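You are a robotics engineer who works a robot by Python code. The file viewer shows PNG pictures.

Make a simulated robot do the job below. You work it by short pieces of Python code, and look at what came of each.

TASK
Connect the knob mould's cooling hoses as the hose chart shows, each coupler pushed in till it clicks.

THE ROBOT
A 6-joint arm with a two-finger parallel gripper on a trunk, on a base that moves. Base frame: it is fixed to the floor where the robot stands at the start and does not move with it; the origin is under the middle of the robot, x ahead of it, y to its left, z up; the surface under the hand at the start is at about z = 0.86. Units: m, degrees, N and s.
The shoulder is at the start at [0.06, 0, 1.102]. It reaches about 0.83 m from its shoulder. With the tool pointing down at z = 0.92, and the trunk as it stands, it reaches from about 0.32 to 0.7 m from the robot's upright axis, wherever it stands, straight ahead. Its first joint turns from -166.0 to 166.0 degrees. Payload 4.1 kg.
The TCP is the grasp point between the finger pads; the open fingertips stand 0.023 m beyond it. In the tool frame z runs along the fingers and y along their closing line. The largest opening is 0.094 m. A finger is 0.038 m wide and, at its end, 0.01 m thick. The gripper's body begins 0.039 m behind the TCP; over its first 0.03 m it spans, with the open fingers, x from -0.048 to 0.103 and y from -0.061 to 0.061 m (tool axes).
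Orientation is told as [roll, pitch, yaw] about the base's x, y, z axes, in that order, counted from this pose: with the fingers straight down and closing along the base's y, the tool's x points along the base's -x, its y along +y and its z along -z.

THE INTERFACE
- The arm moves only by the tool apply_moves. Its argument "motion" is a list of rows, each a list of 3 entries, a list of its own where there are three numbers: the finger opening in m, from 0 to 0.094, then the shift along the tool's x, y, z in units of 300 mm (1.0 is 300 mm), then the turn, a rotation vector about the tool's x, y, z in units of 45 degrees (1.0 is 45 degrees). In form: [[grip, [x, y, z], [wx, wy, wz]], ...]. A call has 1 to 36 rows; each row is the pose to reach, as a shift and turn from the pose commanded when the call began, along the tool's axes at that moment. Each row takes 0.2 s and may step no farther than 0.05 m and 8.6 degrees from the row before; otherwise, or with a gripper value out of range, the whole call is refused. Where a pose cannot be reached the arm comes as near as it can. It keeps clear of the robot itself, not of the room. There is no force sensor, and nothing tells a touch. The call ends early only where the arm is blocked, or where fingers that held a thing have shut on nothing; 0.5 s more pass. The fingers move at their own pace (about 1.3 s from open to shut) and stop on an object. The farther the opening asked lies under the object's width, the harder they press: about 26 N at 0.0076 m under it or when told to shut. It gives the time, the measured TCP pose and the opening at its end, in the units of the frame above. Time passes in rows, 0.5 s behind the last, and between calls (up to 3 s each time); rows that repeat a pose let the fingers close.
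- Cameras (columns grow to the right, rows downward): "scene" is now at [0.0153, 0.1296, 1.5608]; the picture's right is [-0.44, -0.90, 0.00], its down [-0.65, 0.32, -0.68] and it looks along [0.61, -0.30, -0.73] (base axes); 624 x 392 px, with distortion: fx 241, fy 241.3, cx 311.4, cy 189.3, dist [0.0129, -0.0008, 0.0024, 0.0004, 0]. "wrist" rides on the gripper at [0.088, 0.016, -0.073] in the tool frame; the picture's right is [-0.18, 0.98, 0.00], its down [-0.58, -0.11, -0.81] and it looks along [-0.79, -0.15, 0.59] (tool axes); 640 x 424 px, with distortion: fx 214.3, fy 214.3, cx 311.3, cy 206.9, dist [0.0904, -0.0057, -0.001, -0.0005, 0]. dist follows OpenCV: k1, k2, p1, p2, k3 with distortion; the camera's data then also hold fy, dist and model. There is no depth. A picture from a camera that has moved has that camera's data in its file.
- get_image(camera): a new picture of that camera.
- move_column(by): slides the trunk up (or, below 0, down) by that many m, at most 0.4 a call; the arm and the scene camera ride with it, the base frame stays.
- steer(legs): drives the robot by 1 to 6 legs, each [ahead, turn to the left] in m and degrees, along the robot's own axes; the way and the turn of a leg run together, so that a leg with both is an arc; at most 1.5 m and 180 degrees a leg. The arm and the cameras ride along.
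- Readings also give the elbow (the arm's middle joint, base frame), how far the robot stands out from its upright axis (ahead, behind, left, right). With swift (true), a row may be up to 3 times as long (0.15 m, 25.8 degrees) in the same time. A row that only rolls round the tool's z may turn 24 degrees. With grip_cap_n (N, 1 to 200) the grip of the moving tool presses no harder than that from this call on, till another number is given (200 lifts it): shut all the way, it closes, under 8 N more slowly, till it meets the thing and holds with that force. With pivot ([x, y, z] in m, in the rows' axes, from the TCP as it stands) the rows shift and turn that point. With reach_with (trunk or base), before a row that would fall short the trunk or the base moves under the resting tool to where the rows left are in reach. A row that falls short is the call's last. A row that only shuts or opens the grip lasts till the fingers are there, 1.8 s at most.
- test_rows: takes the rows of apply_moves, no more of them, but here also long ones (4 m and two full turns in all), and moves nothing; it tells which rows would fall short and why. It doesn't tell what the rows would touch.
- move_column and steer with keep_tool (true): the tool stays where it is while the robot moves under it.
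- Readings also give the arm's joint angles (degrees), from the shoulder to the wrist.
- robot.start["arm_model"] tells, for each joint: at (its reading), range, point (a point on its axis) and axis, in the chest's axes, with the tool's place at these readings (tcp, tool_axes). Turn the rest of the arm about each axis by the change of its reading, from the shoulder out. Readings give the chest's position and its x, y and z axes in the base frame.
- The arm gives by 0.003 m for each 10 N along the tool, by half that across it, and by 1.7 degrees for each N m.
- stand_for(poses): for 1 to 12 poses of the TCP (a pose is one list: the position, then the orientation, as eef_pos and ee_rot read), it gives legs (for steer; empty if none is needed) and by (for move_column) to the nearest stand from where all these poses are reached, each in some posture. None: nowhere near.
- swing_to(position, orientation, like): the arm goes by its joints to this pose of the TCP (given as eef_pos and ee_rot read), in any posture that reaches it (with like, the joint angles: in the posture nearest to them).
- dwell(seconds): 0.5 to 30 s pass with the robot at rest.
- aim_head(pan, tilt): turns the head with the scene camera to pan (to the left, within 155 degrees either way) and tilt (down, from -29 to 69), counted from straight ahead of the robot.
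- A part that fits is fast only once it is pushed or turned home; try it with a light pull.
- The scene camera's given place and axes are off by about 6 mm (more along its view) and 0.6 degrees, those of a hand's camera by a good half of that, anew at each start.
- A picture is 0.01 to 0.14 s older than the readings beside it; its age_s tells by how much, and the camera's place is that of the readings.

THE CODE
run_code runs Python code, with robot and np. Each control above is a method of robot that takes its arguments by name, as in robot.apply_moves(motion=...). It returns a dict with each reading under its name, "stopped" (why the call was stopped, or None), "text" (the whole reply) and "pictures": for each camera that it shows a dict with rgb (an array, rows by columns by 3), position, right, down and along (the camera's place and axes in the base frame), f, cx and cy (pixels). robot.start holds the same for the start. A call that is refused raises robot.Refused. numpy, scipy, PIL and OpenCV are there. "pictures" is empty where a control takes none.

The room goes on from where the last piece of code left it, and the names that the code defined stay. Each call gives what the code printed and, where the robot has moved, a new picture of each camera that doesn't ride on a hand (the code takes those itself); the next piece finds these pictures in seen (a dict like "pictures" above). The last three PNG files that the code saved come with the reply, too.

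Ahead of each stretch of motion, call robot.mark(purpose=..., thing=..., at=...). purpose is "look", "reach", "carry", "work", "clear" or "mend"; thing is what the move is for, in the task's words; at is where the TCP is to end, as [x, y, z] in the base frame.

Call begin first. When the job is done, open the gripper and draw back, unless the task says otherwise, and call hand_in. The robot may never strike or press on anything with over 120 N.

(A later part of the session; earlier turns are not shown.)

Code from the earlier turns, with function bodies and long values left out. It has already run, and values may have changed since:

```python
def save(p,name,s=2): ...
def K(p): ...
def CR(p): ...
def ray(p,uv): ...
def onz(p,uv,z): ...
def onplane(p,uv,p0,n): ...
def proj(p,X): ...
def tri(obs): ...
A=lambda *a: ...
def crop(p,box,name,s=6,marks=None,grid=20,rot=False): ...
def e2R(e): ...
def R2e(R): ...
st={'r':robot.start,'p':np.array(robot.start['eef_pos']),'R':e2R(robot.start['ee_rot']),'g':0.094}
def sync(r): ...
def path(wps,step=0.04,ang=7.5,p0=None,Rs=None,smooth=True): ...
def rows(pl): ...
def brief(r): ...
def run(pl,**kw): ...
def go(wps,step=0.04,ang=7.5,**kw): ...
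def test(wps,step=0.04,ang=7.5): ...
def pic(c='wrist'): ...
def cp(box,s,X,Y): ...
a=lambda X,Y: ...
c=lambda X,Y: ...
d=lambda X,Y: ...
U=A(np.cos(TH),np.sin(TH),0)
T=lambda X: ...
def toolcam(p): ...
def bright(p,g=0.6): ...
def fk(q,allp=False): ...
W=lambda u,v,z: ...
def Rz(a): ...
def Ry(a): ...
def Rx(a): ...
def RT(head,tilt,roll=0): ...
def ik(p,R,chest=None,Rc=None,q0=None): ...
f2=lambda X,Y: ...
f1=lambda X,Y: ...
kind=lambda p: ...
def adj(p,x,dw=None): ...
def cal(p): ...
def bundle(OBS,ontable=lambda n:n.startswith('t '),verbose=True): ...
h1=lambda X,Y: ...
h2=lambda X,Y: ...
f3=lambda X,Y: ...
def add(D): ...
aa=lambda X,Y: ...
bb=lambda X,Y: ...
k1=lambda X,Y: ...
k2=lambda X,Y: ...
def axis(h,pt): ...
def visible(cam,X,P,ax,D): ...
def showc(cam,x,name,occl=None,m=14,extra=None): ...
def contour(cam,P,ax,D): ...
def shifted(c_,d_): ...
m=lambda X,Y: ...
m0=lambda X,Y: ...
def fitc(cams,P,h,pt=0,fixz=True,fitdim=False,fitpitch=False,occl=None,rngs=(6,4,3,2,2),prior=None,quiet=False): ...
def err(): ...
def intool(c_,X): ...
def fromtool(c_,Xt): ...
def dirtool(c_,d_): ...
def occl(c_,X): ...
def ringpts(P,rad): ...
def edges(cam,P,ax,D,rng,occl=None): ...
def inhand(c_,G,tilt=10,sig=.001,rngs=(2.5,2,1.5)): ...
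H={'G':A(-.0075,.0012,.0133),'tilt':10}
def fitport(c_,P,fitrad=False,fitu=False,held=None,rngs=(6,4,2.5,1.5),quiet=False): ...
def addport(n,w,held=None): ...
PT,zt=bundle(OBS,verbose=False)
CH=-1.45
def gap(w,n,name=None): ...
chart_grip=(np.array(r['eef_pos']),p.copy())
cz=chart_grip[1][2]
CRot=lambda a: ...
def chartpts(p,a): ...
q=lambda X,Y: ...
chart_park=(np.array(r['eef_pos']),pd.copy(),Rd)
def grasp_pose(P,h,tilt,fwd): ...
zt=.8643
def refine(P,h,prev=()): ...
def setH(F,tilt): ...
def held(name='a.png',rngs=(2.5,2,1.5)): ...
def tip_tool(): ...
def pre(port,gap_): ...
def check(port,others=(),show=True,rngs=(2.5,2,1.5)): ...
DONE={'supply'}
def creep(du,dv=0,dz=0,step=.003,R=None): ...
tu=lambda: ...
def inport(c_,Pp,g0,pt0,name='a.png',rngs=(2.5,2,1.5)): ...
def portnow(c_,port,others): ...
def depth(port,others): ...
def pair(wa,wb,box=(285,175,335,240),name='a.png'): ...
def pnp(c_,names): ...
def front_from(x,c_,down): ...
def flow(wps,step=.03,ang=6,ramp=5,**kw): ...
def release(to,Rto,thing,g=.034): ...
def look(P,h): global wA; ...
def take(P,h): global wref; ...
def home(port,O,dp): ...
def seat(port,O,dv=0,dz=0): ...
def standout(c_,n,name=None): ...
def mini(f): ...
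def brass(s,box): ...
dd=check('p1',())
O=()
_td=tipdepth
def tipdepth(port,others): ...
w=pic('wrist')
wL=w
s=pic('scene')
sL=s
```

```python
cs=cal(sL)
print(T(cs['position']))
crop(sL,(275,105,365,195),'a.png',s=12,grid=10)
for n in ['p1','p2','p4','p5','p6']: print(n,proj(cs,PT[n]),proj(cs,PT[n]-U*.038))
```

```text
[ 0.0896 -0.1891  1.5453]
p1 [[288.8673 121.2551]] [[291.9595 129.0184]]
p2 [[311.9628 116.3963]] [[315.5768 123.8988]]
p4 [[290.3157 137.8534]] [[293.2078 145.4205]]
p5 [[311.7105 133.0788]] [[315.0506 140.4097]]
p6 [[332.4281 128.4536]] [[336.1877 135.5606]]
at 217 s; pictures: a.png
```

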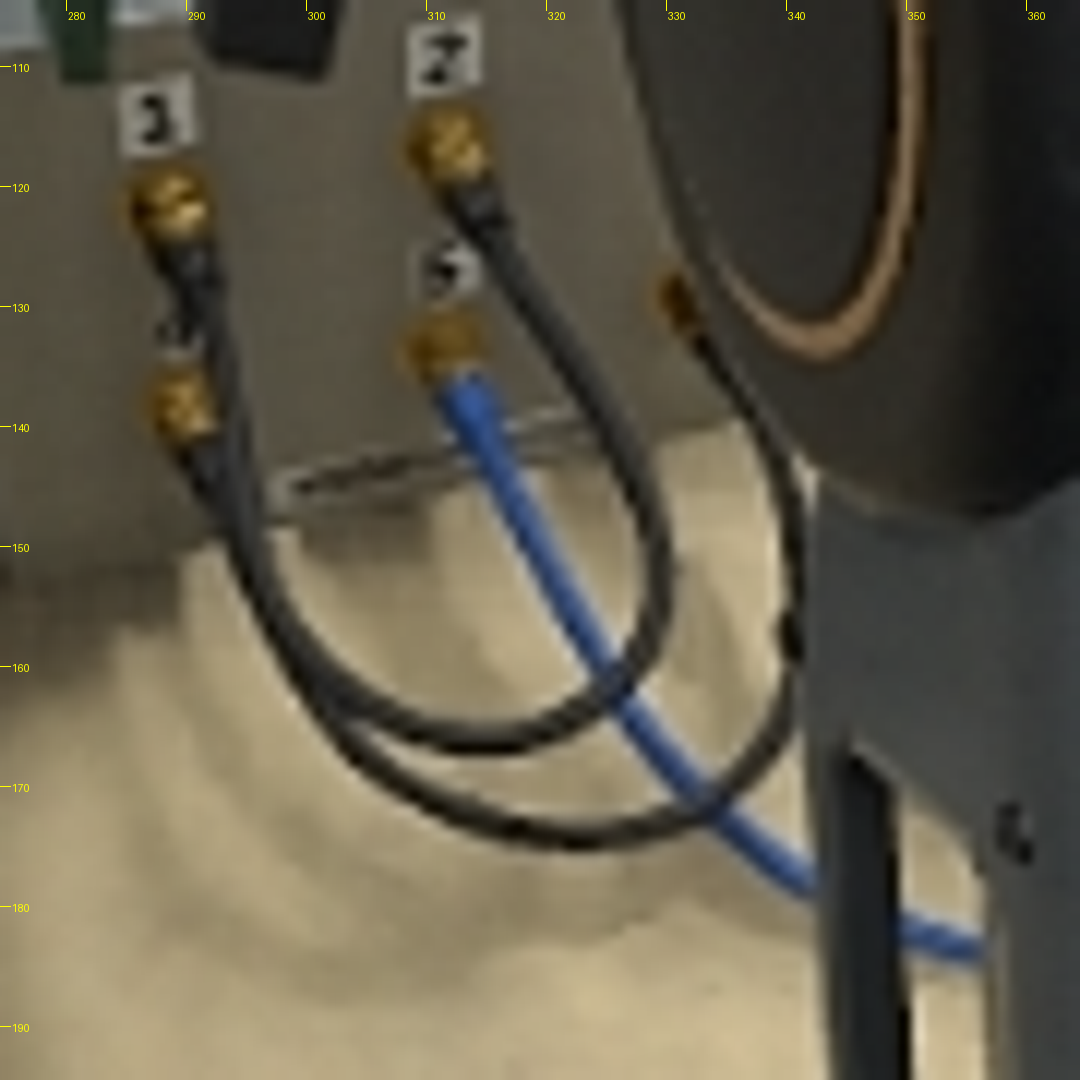

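```python
from scipy.optimize import minimize, least_squares
def rod(a,b,L,lg,N=24,X0=None,obst=None):
    # table-frame points a,b: ferrule ends, tangents -u
    ds=L/N
    if X0 is None:
        t=np.linspace(0,np.pi,N+1)
        half=np.linalg.norm(b-a)/2
        dep=max(.05,(L-2*half*.55)/2*.95)
        X0=a[None]+(b-a)[None]*((1-np.cos(t))/2)[:,None]+np.outer(np.sin(t),[-dep,0,-.02])
    e=A(ds,0,0)
    def f(x):
        X=np.vstack([a+e/2,a-e/2,x.reshape(-1,3),b-e/2,b+e/2])
        G=np.zeros_like(X)
        D2=X[2:]-2*X[1:-1]+X[:-2]; kb=lg**3/ds**3
        E=.5*kb*(D2**2).sum(); G[2:]+=kb*D2; G[1:-1]-=2*kb*D2; G[:-2]+=kb*D2
        D=X[1:]-X[:-1]; l=np.linalg.norm(D,axis=1); ks=3e4
        E+=.5*ks*((l-ds)**2).sum(); g=ks*((l-ds)/l)[:,None]*D; G[1:]+=g; G[:-1]-=g
        E+=ds*X[:,2].sum(); G[:,2]+=ds
        pen=np.maximum(0,zt+.0045-X[:,2]); E+=.5*1e3*(pen**2).sum(); G[:,2]-=1e3*pen
        return E*100,G[2:-2].ravel()*100
    x0=(X0[1:-1][:-1]+X0[1:-1][1:])/2 if len(X0)==N+1 else X0[1:-1]
    r_=minimize(f,x0.ravel(),jac=True,method='L-BFGS-B',options=dict(maxiter=8000,maxfun=20000,ftol=1e-15,gtol=1e-7))
    return np.vstack([a-e/2,r_.x.reshape(-1,3),b-e/2])
FE={n:T(PT[n])-A(.038,0,0) for n in PT}
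tr46=np.array([(296,156),(300,163.5),(305,168.5),(312,172),(322,173.8),(330,172.5),(336,168.5),(340,161),(340.5,150),(339,142)])+A(.9,0,0)[:2]
tr12=np.array([(293,140),(295.5,150),(299,159),(305,164),(313,166),(321,164.5),(327,160),(329.3,152),(327.5,144),(322,134)])+A(.9,0,0)[:2]
def dens(X,k=10):
    from scipy.interpolate import CubicSpline
    return CubicSpline(np.arange(len(X)),X)(np.linspace(0,len(X)-1,k*len(X)))
def res(X,tr):
    uv=proj(cs,np.array([W(*p) for p in dens(X)]))
    return np.array([np.linalg.norm(uv-q,axis=1).min() for q in tr])
for L in [.34,.355,.37]:
    for lg in [.12,.15,.18,.22]:
        X1=rod(FE['p4'],FE['p6'],L,lg); X2=rod(FE['p1'],FE['p2'],L,lg)
        print(L,lg,'46: %.2f'%np.sqrt((res(X1,tr46)**2).mean()),X1[12],'12: %.2f'%np.sqrt((res(X2,tr12)**2).mean()),X2[12])
```

```text
0.34 0.12 46: 1.01 [ 0.5374 -0.4013  0.8962] 12: 1.44 [ 0.5252 -0.3615  0.9634]
0.34 0.15 46: 1.80 [ 0.5337 -0.4013  0.9119] 12: 1.86 [ 0.5202 -0.3614  0.9825]
0.34 0.18 46: 2.45 [ 0.5329 -0.4013  0.9194] 12: 2.64 [ 0.5189 -0.3614  0.9918]
0.34 0.22 46: 2.95 [ 0.5328 -0.4012  0.9242] 12: 3.32 [ 0.5186 -0.3614  0.9978]
0.355 0.12 46: 1.07 [ 0.5318 -0.4016  0.8895] 12: 1.72 [ 0.5209 -0.3618  0.9562]
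0.355 0.15 46: 0.55 [ 0.5268 -0.4016  0.9081] 12: 0.73 [ 0.5143 -0.3618  0.9783]
0.355 0.18 46: 1.07 [ 0.5256 -0.4016  0.9172] 12: 1.26 [ 0.5125 -0.3617  0.9893]
0.355 0.22 46: 1.61 [ 0.5253 -0.4015  0.9229] 12: 1.98 [ 0.5121 -0.3617  0.9964]
0.37 0.12 46: 2.35 [ 0.5267 -0.4019  0.8822] 12: 2.70 [ 0.5172 -0.3621  0.9485]
0.37 0.15 46: 1.38 [ 0.5201 -0.4019  0.9037] 12: 1.33 [ 0.5086 -0.3621  0.9735]
0.37 0.18 46: 0.80 [ 0.5184 -0.4019  0.9145] 12: 0.40 [ 0.5063 -0.362   0.9864]
0.37 0.22 46: 0.73 [ 0.518  -0.4019  0.9215] 12: 0.73 [ 0.5055 -0.362   0.9948]
at 217 s; pictures: none, as the robot has not moved
```

```python
from PIL import Image, ImageDraw
def onu(c_,uv,u):
    a=T(onz(c_,uv,.9)); o=T(c_['position']); return o+(a-o)*(u-o[0])/(a[0]-o[0])
bb=T(onz(cs,(263.7,187.3),zt+.003)); print('gusset back-bottom',bb,'apex',onu(cs,(239,156),bb[0]))
print('foot corners',T(onz(cs,(272.3,206.5),zt+.003)),T(onz(cs,(211.5,222),zt+.003)))
cw=cal(wL)
bb2=T(onz(cw,(370,112),zt+.003)); print('far gusset',bb2,onu(cw,(452,201),bb2[0]))
def chartlines(p,a):
    R=Rz(21+a); f=lambda *q:p+R@A(*q)
    c=[f(-.146,.21,-.246),f(-.146,-.21,-.246),f(.052,-.21,-.246),f(.052,.21,-.246),f(.01,.21,.019),f(.01,-.21,.019)]
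    L=[(c[0],c[1]),(c[1],c[2]),(c[2],c[3]),(c[3],c[0]),(c[0],c[4]),(c[4],c[5]),(c[5],c[1])]
    for y in(-.128,.128): L.append((f(.035,y,-.243),f(-.02,y,-.032)))
    return L
def overlay(s_,lines,curves,name,box=None,k=4):
    c_=cal(s_); im=Image.fromarray(s_['rgb']); 
    if box is None: box=(0,0,im.width,im.height)
    im=im.crop(box).resize(((box[2]-box[0])*k,(box[3]-box[1])*k),Image.BICUBIC); d=ImageDraw.Draw(im)
    P_=lambda X:[tuple((q+.5-np.array(box[:2]))*k) for q in proj(c_,np.array(X))]
    for a,b in lines: d.line(P_([a+(b-a)*t for t in np.linspace(0,1,8)]),fill=(255,0,255))
    for X in curves: d.line(P_([W(*p) for p in X]),fill=(0,255,0))
    im.save(name)
X46=rod(FE['p4'],FE['p6'],.363,.165); X12=rod(FE['p1'],FE['p2'],.365,.17)
overlay(sL,chartlines(chart_park[1],-90),[X46,X12],'a.png',(180,40,400,250),5)
s0=robot.start['pictures']['scene']
overlay(s0,chartlines(chart_grip[1],CH),[],'b.png',(130,40,430,260),4)
```

```text
gusset back-bottom [ 0.5644 -0.1813  0.8673] apex [ 0.5644 -0.1402  1.0407]
foot corners [ 0.4835 -0.1924  0.8673] [ 0.4873 -0.0032  0.8673]
far gusset [ 0.8248 -0.1814  0.8673] [ 0.8248 -0.1223  1.068 ]
at 217 s; pictures: a.png, b.png
```

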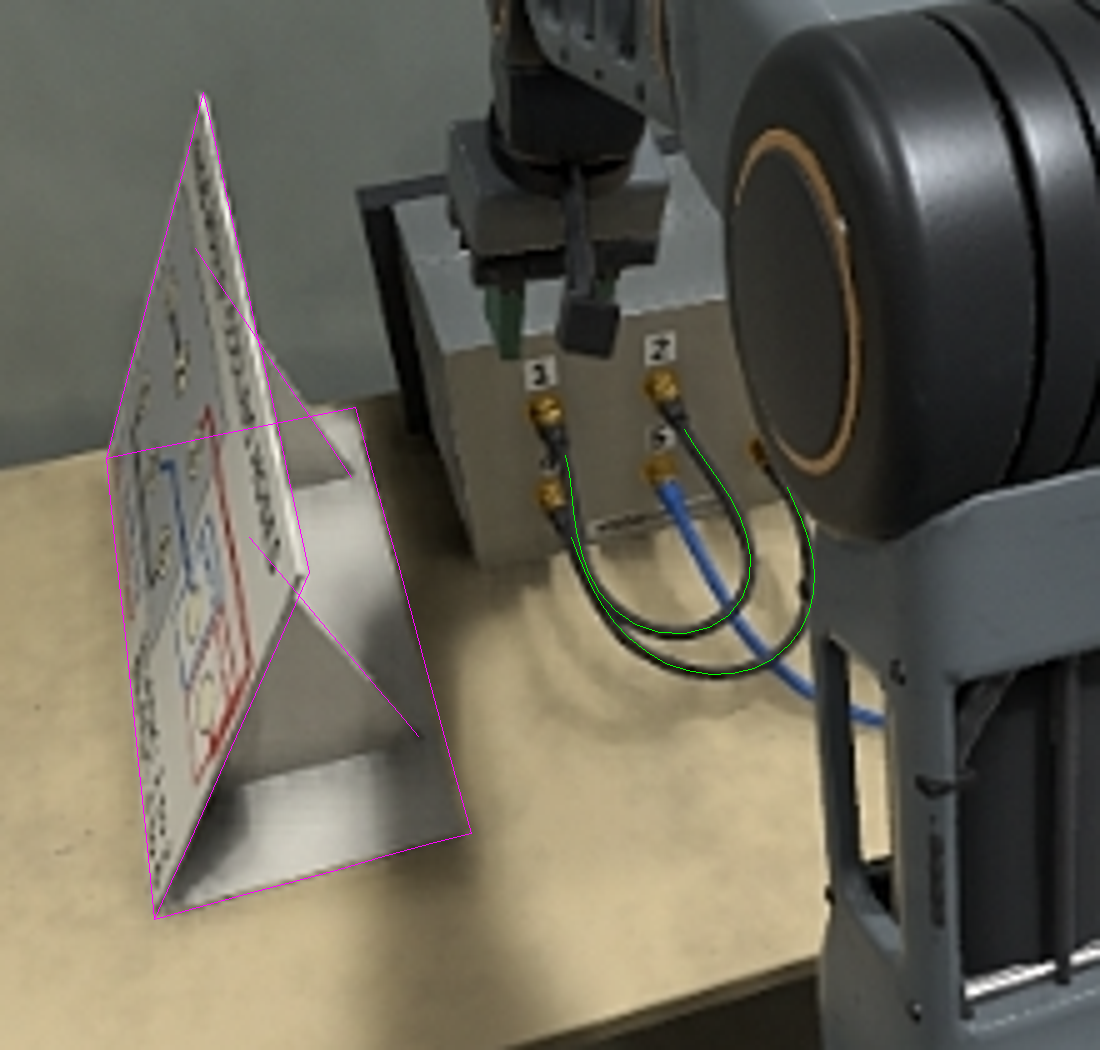

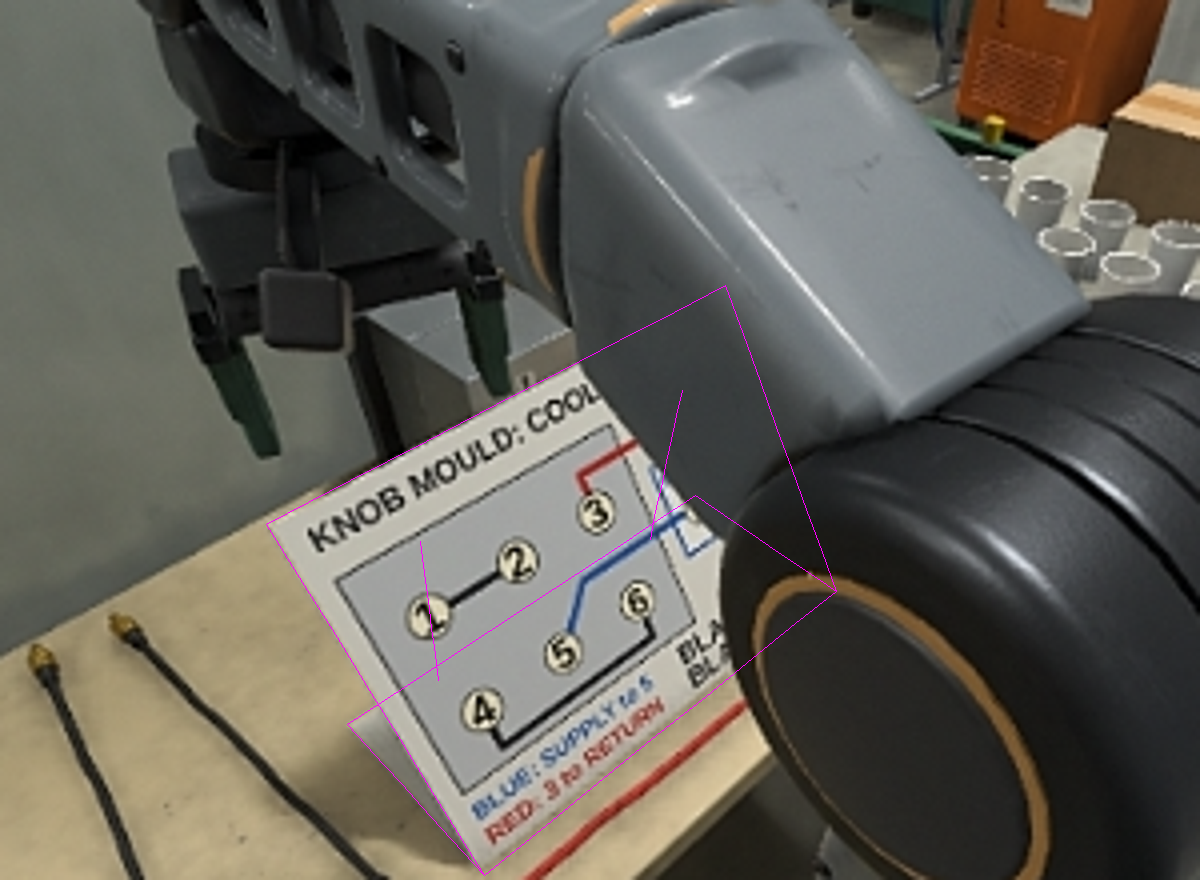

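```python
from scipy.spatial import cKDTree
# blue hose
trb=np.array([(315,143),(320,153),(326,163),(333,171.5),(341,178.5),(351,182.5),(356,183.7),(375,184),(388,174),(394,155),(392,135)])+A(.9,0,0)[:2]
best=None
for L in [.5,.53,.56,.59]:
    Xb=rod(FE['p5'],FE['supply'],L,.165,N=30); e=np.sqrt((res(Xb,trb)**2).mean()); print(L,e,Xb[15])
    if best is None or e<best[0]: best=(e,Xb)
XB=best[1]; print(XB[4:16])
pts=[]
for y in np.arange(-.21,.2101,.003):
    for t in np.linspace(0,1,100): pts.append((-.146+.156*t,y,-.246+.265*t))
for y in(-.13,.13):
    for t in np.linspace(0,1,100):
        z=-.243+.211*t; x0=-.146+.126*t; x1=.036-.056*t
        for x_ in np.arange(x1,x0,-.003): pts.append((x_,y,z))
tree=cKDTree(np.array(pts))
HP=np.vstack([dens(X46,4),dens(X12,4),dens(XB,4)])
def clear(u,v,a,dz=0,HP=HP):
    q=(HP-A(u,v,cz+dz))@Rz(a)
    return tree.query(q)[0].min()-.0065
o=T(chart_grip[1])
def disp(u,v,a):
    return [np.linalg.norm((A(u,v,0)+Rz(a)@A(x_,0,0)-o-Rz(CH)@A(x_,0,0))[:2]) for x_ in(-.146,-.068,-.047,0)]
for a in [-8,-12,-15,-18,-21,-24]:
    out=[]
    for u in np.arange(.50,.567,.002):
        for v in np.arange(-.28,-.19,.004):
            if clear(u,v,a)>0.0: out.append((max(disp(u,v,a)),u,v))
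    if out:
        m=min(out); print(a,np.round(m,3),np.round(disp(m[1],m[2],a),3))
```

```text
0.5 6.154399688894874 [ 0.4901 -0.539   0.8943]
0.53 3.210529475944962 [ 0.4794 -0.5409  0.8793]
0.56 1.4150099745742688 [ 0.4662 -0.5421  0.8718]
0.59 2.5696258522392106 [ 0.4501 -0.5426  0.8714]
[[ 0.579  -0.4011  0.9135]
 [ 0.5622 -0.4057  0.9071]
 [ 0.5459 -0.4119  0.9003]
 [ 0.5304 -0.4198  0.8935]
 [ 0.516  -0.4296  0.887 ]
 [ 0.5027 -0.4414  0.8811]
 [ 0.4911 -0.455   0.8761]
 [ 0.4813 -0.4704  0.8722]
 [ 0.4736 -0.4873  0.8697]
 [ 0.4685 -0.5052  0.8688]
 [ 0.466  -0.5236  0.8694]
 [ 0.4662 -0.5421  0.8718]]
-8 [ 0.052  0.514 -0.232] [0.052 0.05  0.05  0.05 ]
-12 [ 0.046  0.52  -0.24 ] [0.046 0.043 0.043 0.045]
-15 [ 0.041  0.526 -0.244] [0.041 0.036 0.037 0.04 ]
-18 [ 0.036  0.532 -0.248] [0.036 0.029 0.03  0.036]
-21 [ 0.033  0.54  -0.252] [0.033 0.02  0.021 0.031]
-24 [ 0.033  0.546 -0.256] [0.033 0.013 0.015 0.029]
at 217 s; pictures: none, as the robot has not moved
```

```python
cp,cR=chart_park[1].copy(),chart_park[2]; cp[2]=cz
cpre=cp-cR[:,2]*.07
print(T(cpre))
plan=[(.695,-.143,.02,-90),(.66,-.11,.025,-68),(.59,-.09,.025,-40),(.542,-.14,.018,-23),(.531,-.21,.010,-18.5),(.534,-.243,.005,-17.5),(.534,-.245,-.0003,-17.5)]
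print(np.round(disp(.534,-.245,-17.5),3))
prev=(.695,-.145,0,-90)
for q in plan:
    for t in np.linspace(0,1,5)[1:]:
        u,v,dz,a=np.array(prev)*(1-t)+np.array(q)*t
        c=np.array([T(x_) for x_ in chartpts(W(u,v,cz+dz),a)])
        # foot back edge vs mould corner
        e=np.array([c[2]+(c[3]-c[2])*k for k in np.linspace(0,1,80)])
        dm=np.hypot(np.maximum(0,.6985-e[:,0]),np.maximum(0,e[:,1]+.254)).min()
        print('%.3f %.3f %.0f hose %.3f mould %.3f umax %.3f umin %.3f vmax %.3f'%(u,v,a,clear(u,v,a,dz),dm,c[:,0].max(),c[:,0].min(),c[:,1].max()))
    prev=q
cw_=[(W(u,v,cz+dz),CRot(a),0) for u,v,dz,a in plan]
app=[(W(.675,-.235,1.185),RT(1,3,24),.04),(cpre,cR,.04),(cp,cR,.04)]
test(app+cw_)
for p,R,g in app+cw_: print(ik(p,R))
```

```text
[ 0.695  -0.18    1.1716]
[0.037 0.028 0.028 0.033]
0.695 -0.144 -90 hose 0.143 mould 0.058 umax 0.905 umin 0.485 vmax 0.002
0.695 -0.144 -90 hose 0.142 mould 0.058 umax 0.905 umin 0.485 vmax 0.002
0.695 -0.143 -90 hose 0.141 mould 0.059 umax 0.905 umin 0.485 vmax 0.003
0.695 -0.143 -90 hose 0.141 mould 0.059 umax 0.905 umin 0.485 vmax 0.003
0.686 -0.135 -84 hose 0.137 mould 0.068 umax 0.900 umin 0.463 vmax 0.031
0.677 -0.127 -79 hose 0.133 mould 0.077 umax 0.894 umin 0.444 vmax 0.057
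0.669 -0.118 -74 hose 0.130 mould 0.087 umax 0.885 umin 0.426 vmax 0.081
0.660 -0.110 -68 hose 0.127 mould 0.096 umax 0.874 umin 0.411 vmax 0.104
0.642 -0.105 -61 hose 0.120 mould 0.105 umax 0.851 umin 0.388 vmax 0.125
0.625 -0.100 -54 hose 0.114 mould 0.116 umax 0.825 umin 0.369 vmax 0.142
0.608 -0.095 -47 hose 0.109 mould 0.126 umax 0.797 umin 0.354 vmax 0.155
0.590 -0.090 -40 hose 0.106 mould 0.137 umax 0.765 umin 0.343 vmax 0.165
0.578 -0.103 -36 hose 0.091 mould 0.134 umax 0.743 umin 0.337 vmax 0.153
0.566 -0.115 -32 hose 0.077 mould 0.134 umax 0.720 umin 0.332 vmax 0.140
0.554 -0.128 -27 hose 0.064 mould 0.134 umax 0.696 umin 0.328 vmax 0.126
0.542 -0.140 -23 hose 0.052 mould 0.137 umax 0.672 umin 0.326 vmax 0.110
0.539 -0.158 -22 hose 0.038 mould 0.132 umax 0.666 umin 0.326 vmax 0.092
0.536 -0.175 -21 hose 0.025 mould 0.127 umax 0.660 umin 0.326 vmax 0.073
0.534 -0.193 -20 hose 0.014 mould 0.124 umax 0.653 umin 0.326 vmax 0.054
0.531 -0.210 -18 hose 0.007 mould 0.121 umax 0.647 umin 0.326 vmax 0.035
0.532 -0.218 -18 hose 0.004 mould 0.118 umax 0.647 umin 0.327 vmax 0.027
0.532 -0.226 -18 hose 0.002 mould 0.114 umax 0.647 umin 0.329 vmax 0.018
0.533 -0.235 -18 hose 0.002 mould 0.111 umax 0.647 umin 0.330 vmax 0.010
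0.534 -0.243 -18 hose -0.001 mould 0.108 umax 0.647 umin 0.332 vmax 0.001
0.534 -0.243 -18 hose -0.001 mould 0.108 umax 0.647 umin 0.332 vmax 0.001
0.534 -0.244 -18 hose -0.001 mould 0.108 umax 0.647 umin 0.332 vmax 0.000
0.534 -0.244 -18 hose -0.001 mould 0.108 umax 0.647 umin 0.332 vmax -0.000
0.534 -0.245 -18 hose -0.001 mould 0.108 umax 0.647 umin 0.332 vmax -0.001
every row is in reach
(array([-2.2, 30.5,  0. , 66.7, 24.3, 79.9, -2.1]), 0.0)
(array([-6. , 37.9,  0. , 58.5, 30.2, 81.5,  1.8]), 0.0)
(array([-9.6, 40.2,  0. , 65. , 31.2, 72.2,  0.3]), 0.0)
(array([-9.8, 39.7,  0. , 62.5, 30.8, 74.7,  2.1]), 0.0)
(array([-13.7,  41.1,   0. ,  59.3,  29.8,  85.2, -12.5]), 0.0)
(array([-19.2,  36.1,   0. ,  67.6,  25.4,  92.6, -33.5]), 0.0)
(array([-17.5,  27.9,   0. ,  81.7,  18.9,  93.9, -52.4]), 0.0)
(array([-10.6,  24. ,   0. ,  89.1,  14. ,  93.6, -63.5]), 0.0)
(array([ -6.8,  24.1,   0. ,  89.9,  11.8,  93.7, -68. ]), 0.0)
(array([ -6.6,  24.3,   0. ,  90.4,  11.7,  93. , -68.4]), 0.0)
at 217 s; pictures: scene
```

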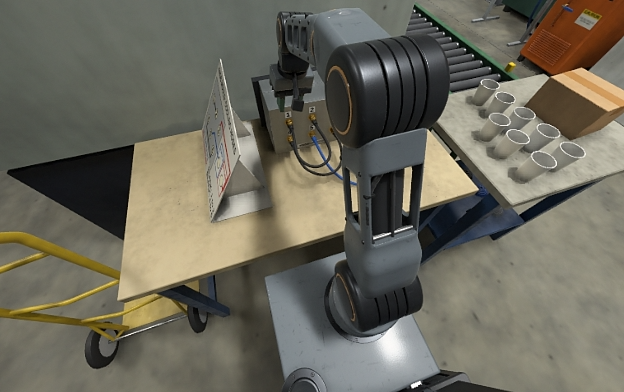

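```python
app=[(W(.675,-.24,1.18),RT(1,3,22),.04),(cpre,cR,.04),(cp-cR[:,2]*.04,cR,.04),(cp,cR,.04)]
pl=path(app,step=.03,ang=7)
top=cp+Rz(21-90)@A(.01,0,.019)
for p,R,g in pl: print(np.round(R.T@(top-p),3))
```

```text
[-0.054  0.132  0.042]
[-0.04   0.11   0.057]
[-0.027  0.082  0.07 ]
[-0.016  0.053  0.073]
[-0.008  0.026  0.064]
[-0.002  0.007  0.046]
[-0.     0.001  0.022]
[-0.     0.001 -0.003]
[-0.     0.001 -0.021]
at 217 s; pictures: none, as the robot has not moved
```

```python
robot.mark(purpose='reach',thing='hose chart',at=[float(a) for a in cp])
r=run(pl)
w=pic('wrist'); save(w,'a.png',2)
```

```text
t 219.6 pos [0.7014, 0.1149, 1.1092] rot [29.9, -0.3, 21.1] grip 0.0404 q [-9.7, 40.2, 0.0, 65.0, 31.1, 71.8, 0.4] stop None
  err [ 0.0006  0.0012 -0.0018] [ 0.01 -0.32  0.1 ]
at 220 s; pictures: scene, a.png
```

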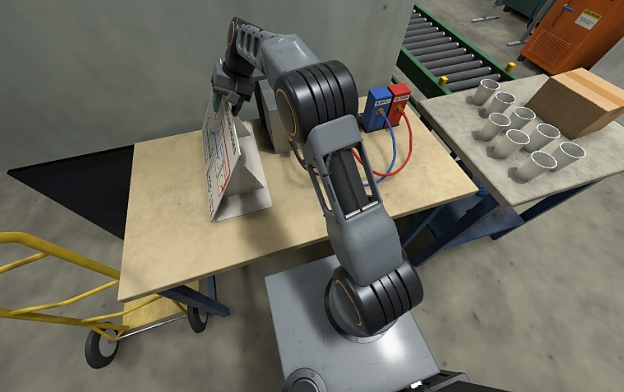

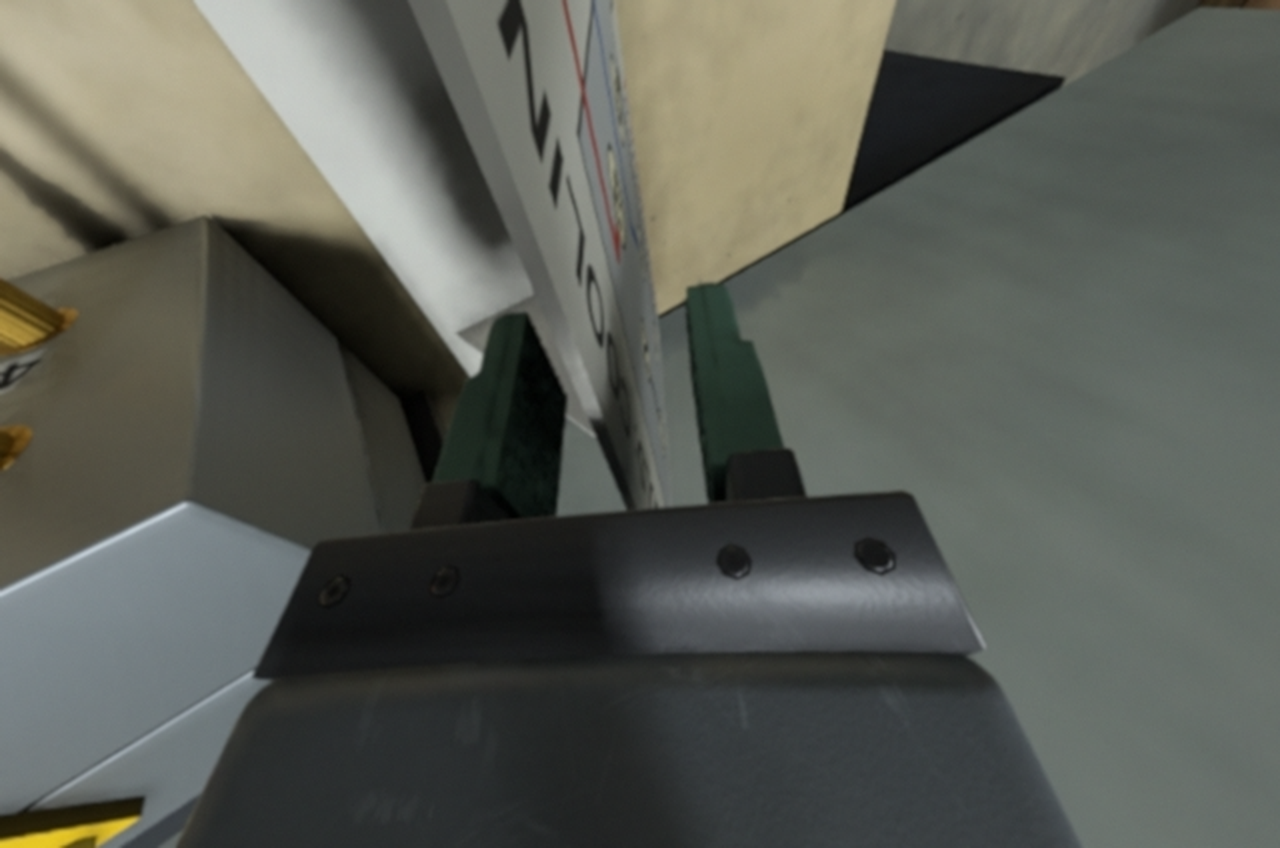

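```python
r=run([(cp,cR,0)])
if 0.001<r['grip_width']<0.006:
    robot.mark(purpose='carry',thing='hose chart back to its place',at=[float(a) for a in cw_[-1][0]])
    r=flow(cw_[:4],step=.02,ang=4.5,ramp=3)
    w=pic('wrist'); save(w,'b.png',2)
    s=pic('scene'); overlay(s,chartlines(st['p'],-23),[X46,X12],'a.png',(150,60,400,280),4)
```

```text
t 220.7 pos [0.6998, 0.1137, 1.1097] rot [30.0, -0.2, 20.9] grip 0.0029 q [-9.6, 40.2, 0.0, 65.2, 31.2, 71.8, 0.3] stop None
  err [-0.001   0.     -0.0013] [ 0.07 -0.19 -0.1 ]
t 225.0 pos [0.5563, 0.0624, 1.1287] rot [30.0, -0.3, 87.7] grip 0.0029 q [-17.3, 27.7, 0.0, 82.2, 19.2, 93.5, -52.4] stop None
  err [ 0.0001 -0.0011 -0.0003] [ 0.3  -0.01 -0.3 ]
at 225 s; pictures: scene, b.png, a.png
```

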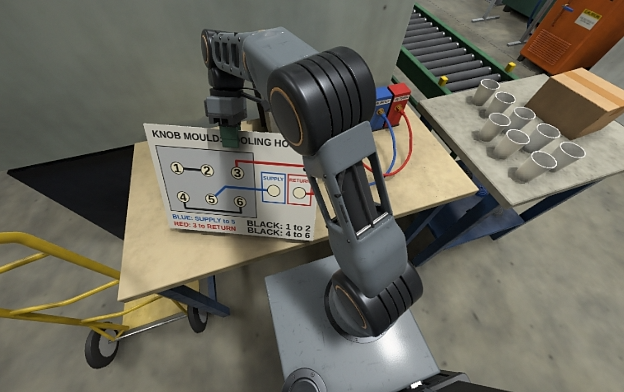

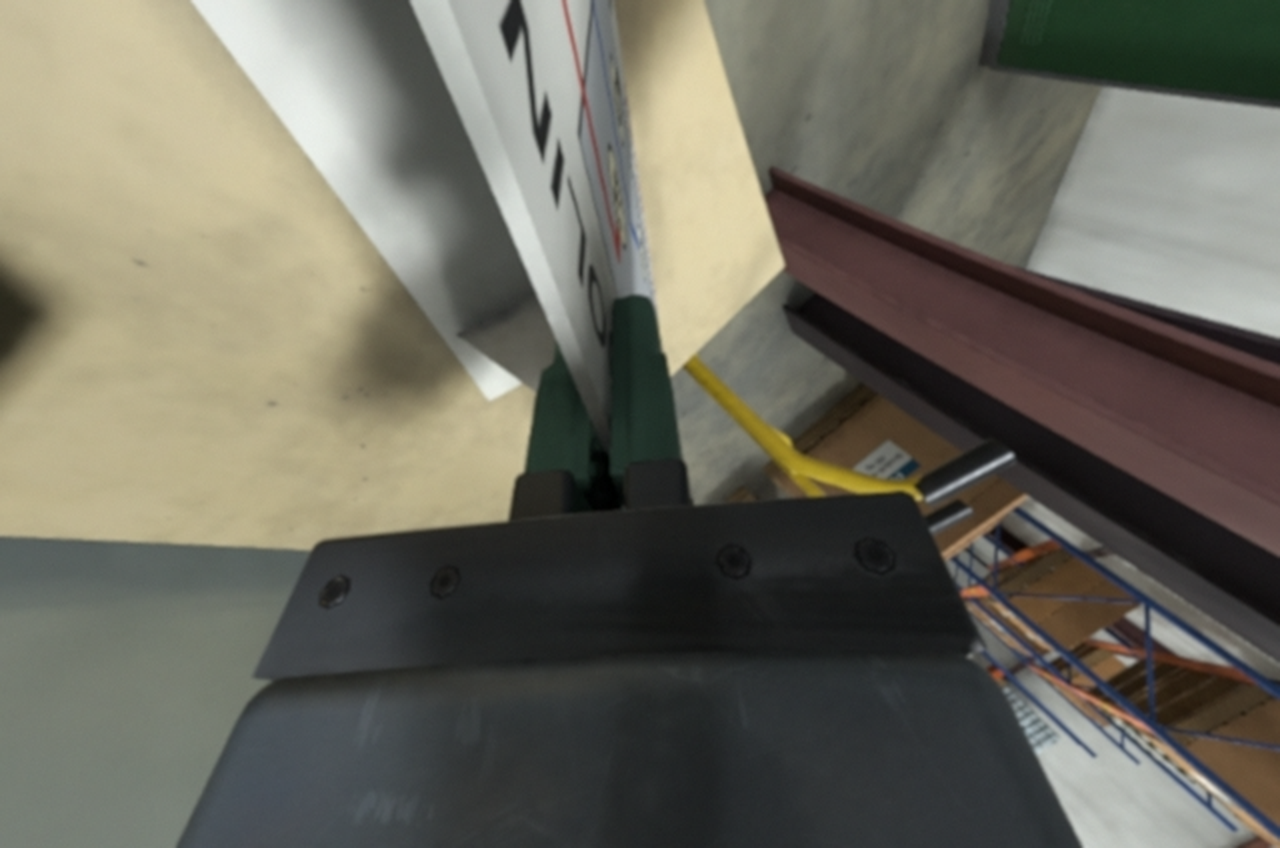

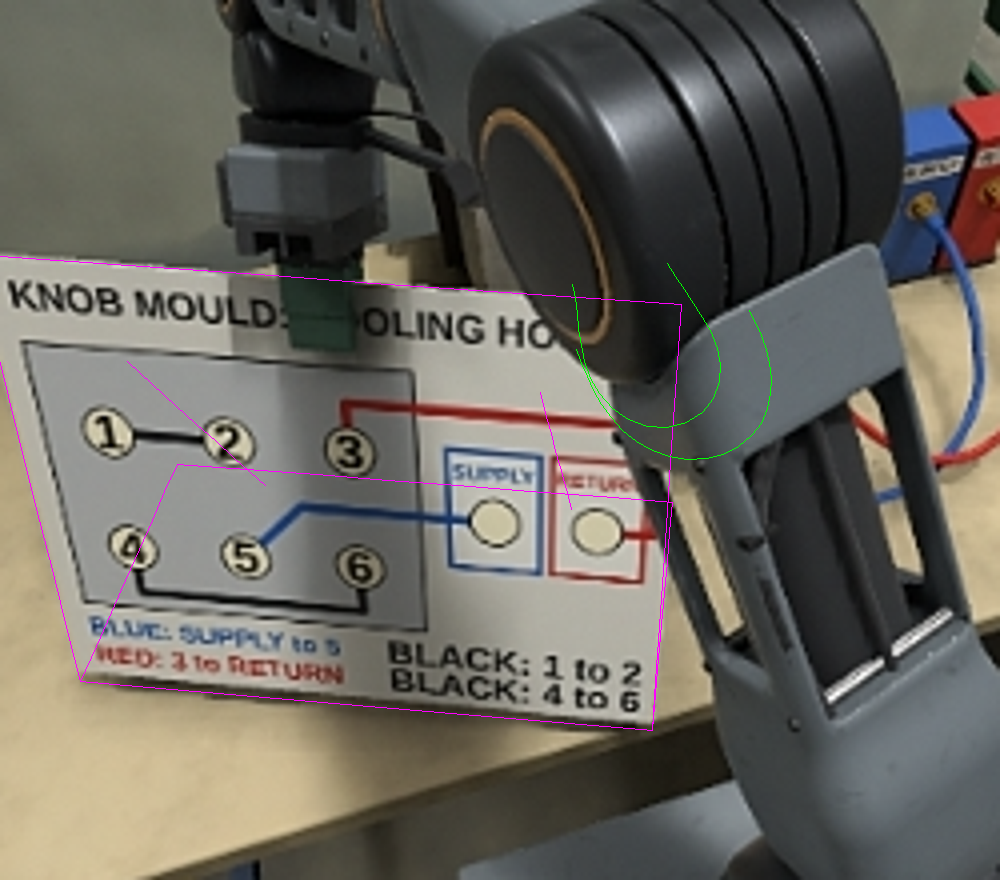

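```python
fin=[(W(.531,-.205,cz+.008),CRot(-18.5),0),(W(.534,-.241,cz+.003),CRot(-17.5),0),(W(.534,-.245,cz-.0011),CRot(-17.5),0)]
r=flow(fin,step=.014,ang=3,ramp=3)
w=pic('wrist'); save(w,'b.png',2)
s=pic('scene'); overlay(s,chartlines(st['p'],-17.5),[XB],'a.png',(160,60,420,280),4)
```

```text
t 227.6 pos [0.5873, -0.0381, 1.1079] rot [30.0, -0.3, 93.4] grip 0.0029 q [-6.5, 24.5, 0.0, 90.4, 11.9, 92.9, -68.4] stop None
  err [ 0.001  -0.0007 -0.002 ] [ 0.3   0.02 -0.1 ]
at 228 s; pictures: scene, b.png, a.png
```

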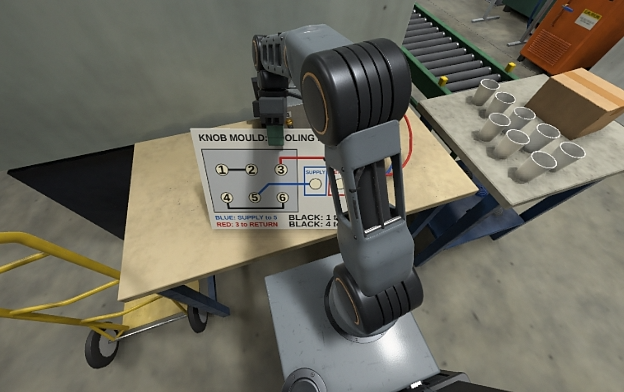

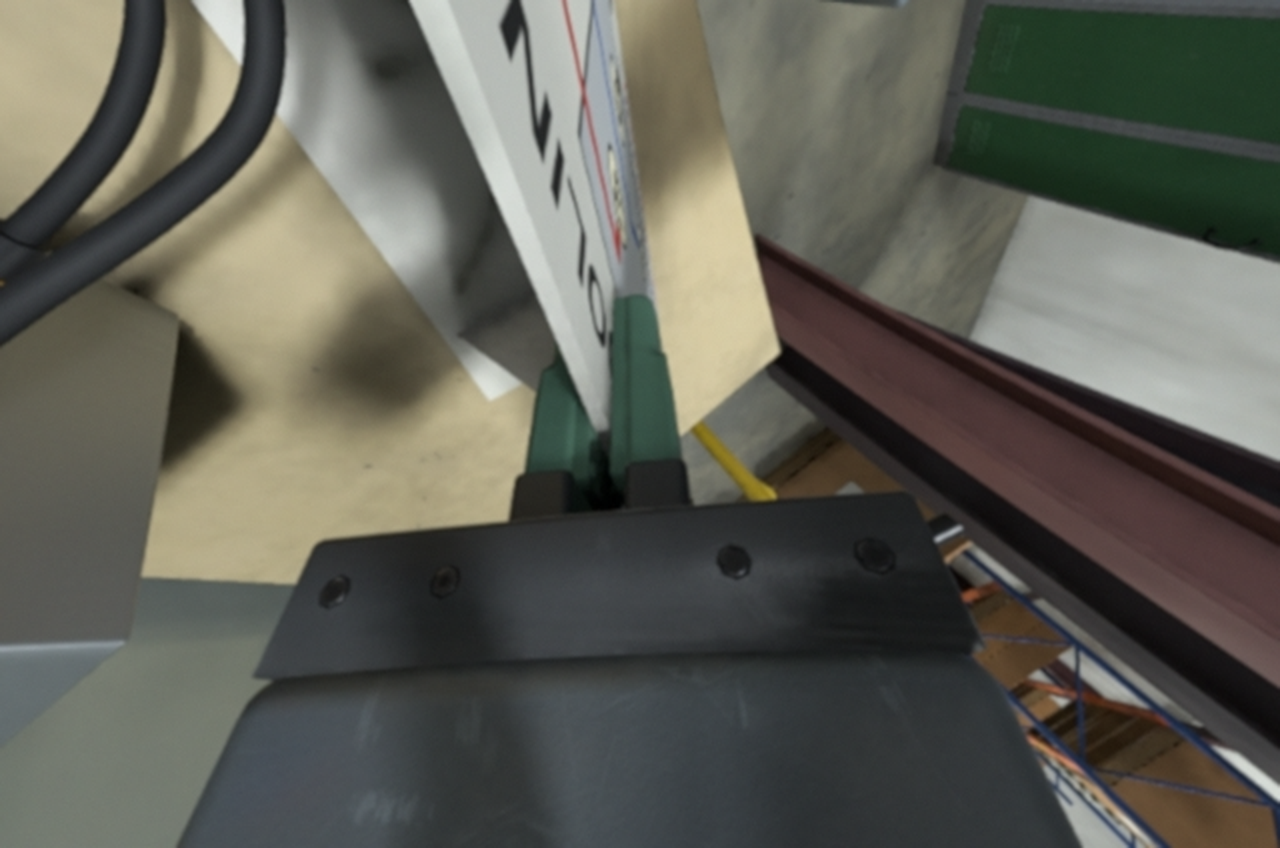

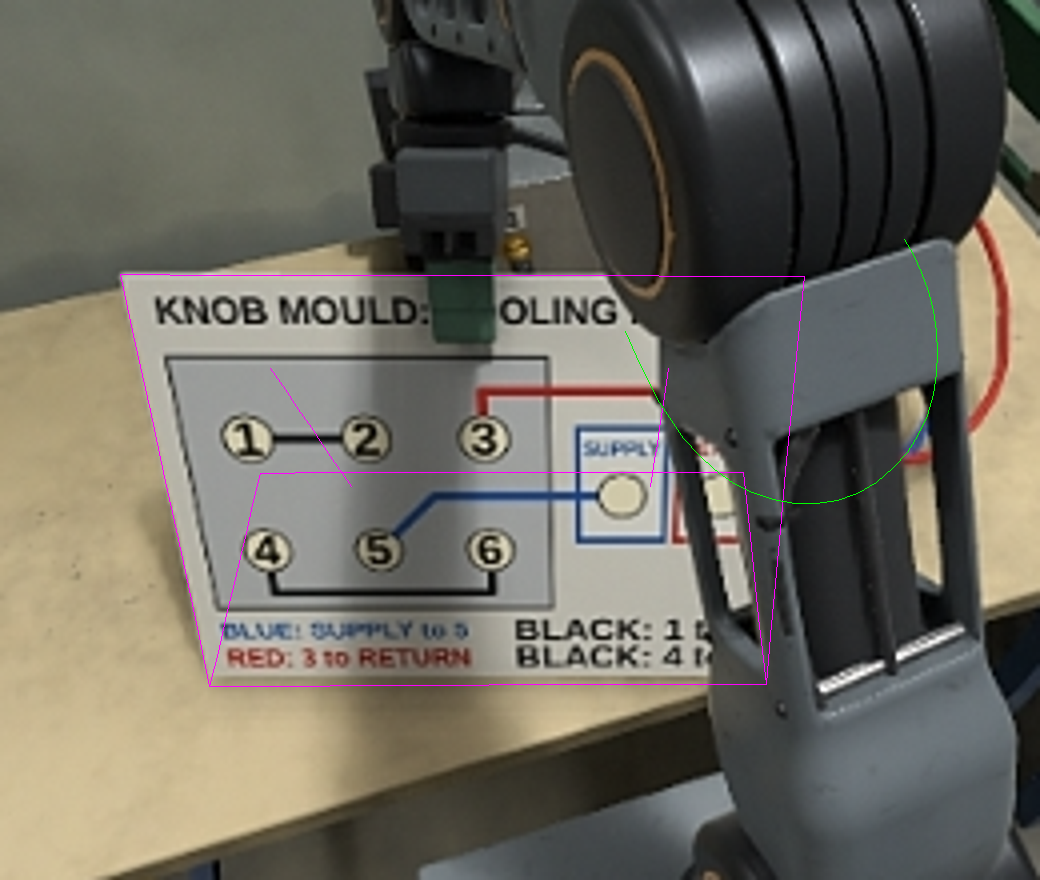

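```python
p,R=st['p'].copy(),st['R'].copy()
endp=W(.59,-.33,1.26); endR=RT(20,0,0)
wps=[(p-R[:,2]*.04,R,.05),(p-R[:,2]*.08,R,.07),(endp,endR,.09)]
test(wps)
robot.mark(purpose='clear',thing='hose chart',at=[float(a) for a in endp])
r=run([(p,R,.04)]+path(wps,step=.03,ang=7.5))
chart_final=p
w=pic('wrist'); save(w,'b.png',2)
s=pic('scene'); overlay(s,chartlines(p,-17.5)+chartlines(chart_grip[1],CH)[:4],[],'a.png',(160,60,420,280),4)
```

```text
every row is in reach
t 231.3 pos [0.6685, -0.0988, 1.2598] rot [0.1, -0.3, 40.9] grip 0.09 q [0.5, 14.3, 0.0, 74.9, 0.1, 90.5, -20.5] stop None
  err [-0.0006 -0.0022 -0.0002] [ 0.27 -0.16 -0.1 ]
at 231 s; pictures: scene, b.png, a.png
```

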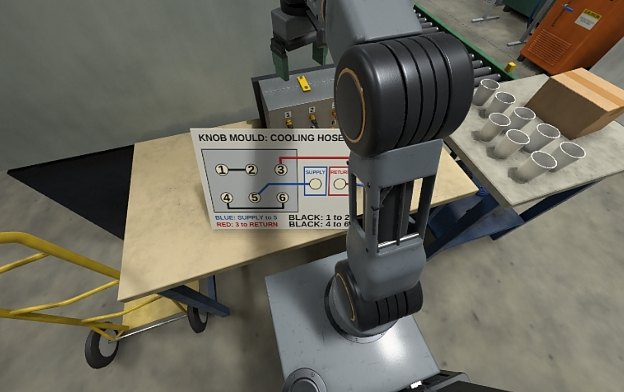

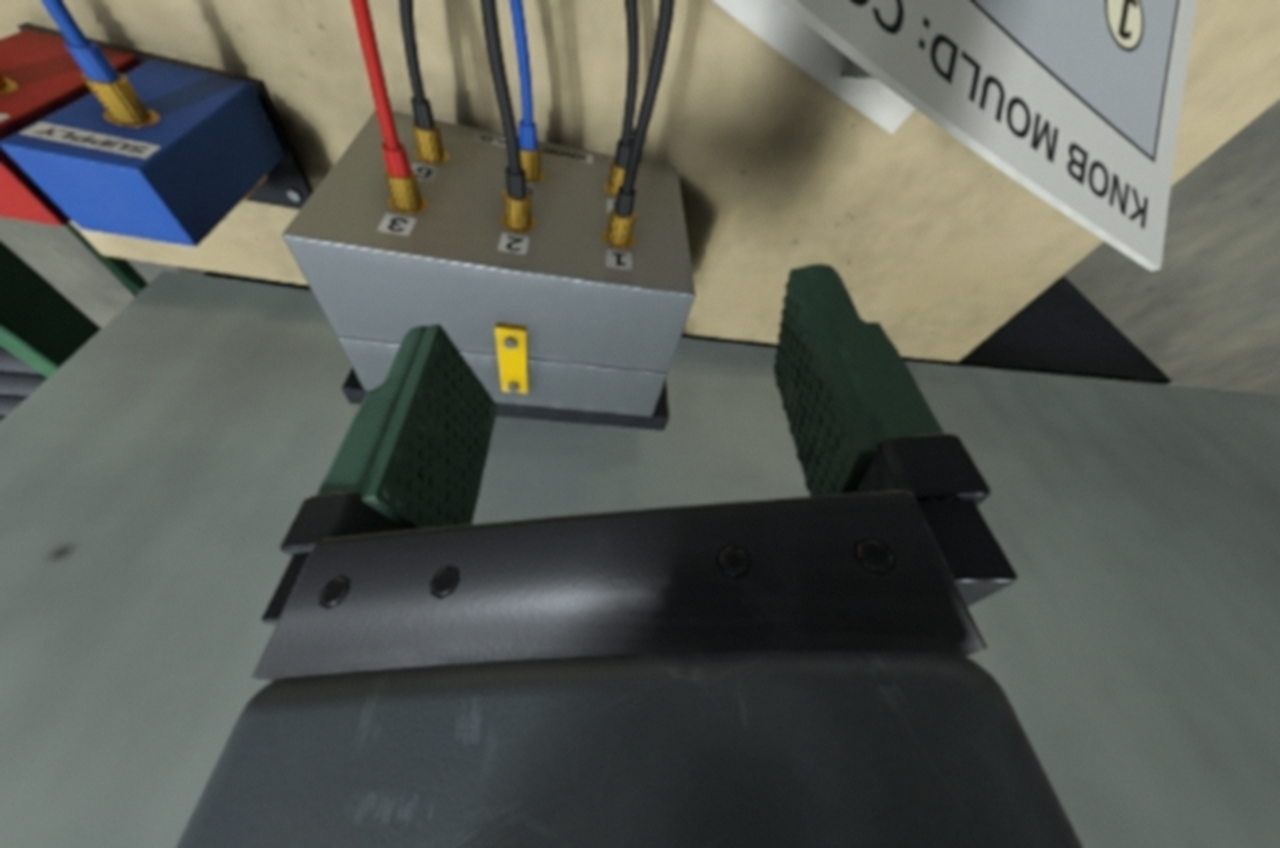

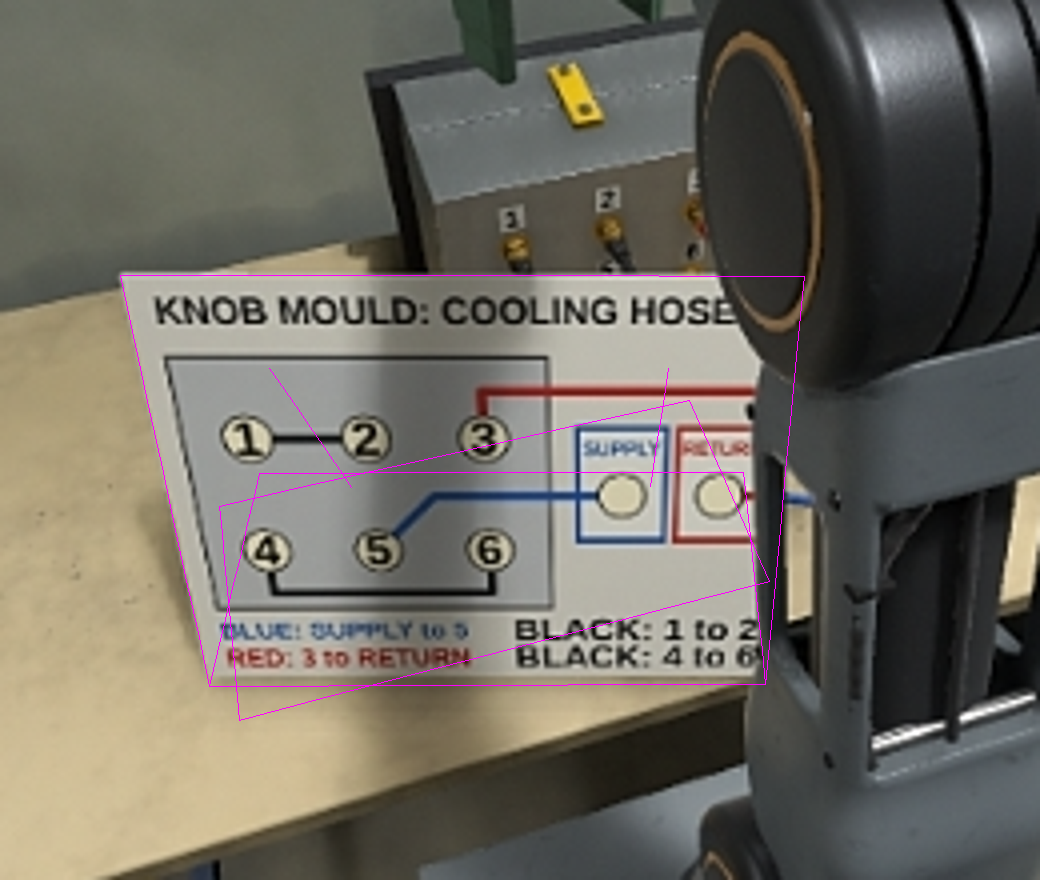

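```python
try:
    c_=pnp(cal(w),['p1','p2','p3','p6','supply'])
    for n in ['p1','p2','p3','p4','p5','p6','supply']: standout(c_,n)
except Exception as e: print('ERR',e)
ml=[(W(.6985,-.254,1.065),W(.6985,-.532,1.065)),(W(.6985,-.254,1.065),W(.6985,-.254,zt)),(W(.6985,-.254,1.065),W(.865,-.254,1.065)),(W(.338,.247,zt),W(.338,-.872,zt)),(W(.338,.247,zt),W(.919,.247,zt))]
overlay(s0,ml+chartlines(chart_grip[1],CH)[:7],[],'a.png',(60,60,420,380),3)
overlay(s,ml+chartlines(chart_final,-17.5)[:7],[],'b.png',(100,50,490,320),3)
crop(w,(0,0,360,140),'c.png',s=4)
print(np.round(disp(*T(chart_final)[:2],-17.5),3))
```

```text
pnp [ 0.5 -1.   0.  -0.2 -0.2 -0.9] res 1.0
p1 shoulder stands out mm [20.4 20.4 20.5 20.6 20.2] median 20.4
p2 shoulder stands out mm [20.4 20.4 20.6 20.4 20.6] median 20.4
p3 shoulder stands out mm [20.7 20.9 20.9 21.2 21. ] median 20.9
p4 shoulder stands out mm [20.4 20.2 20.3 20.2 20.6] median 20.3
p5 shoulder stands out mm [20.7 20.6 20.6 20.5 20.2] median 20.6
p6 shoulder stands out mm [20.5 20.6 20.5 20.3 20.2] median 20.5
supply shoulder stands out mm [21.3 21.  20.8 20.7 20.5] median 20.8
[0.037 0.028 0.028 0.033]
at 231 s; pictures: a.png, b.png, c.png
```

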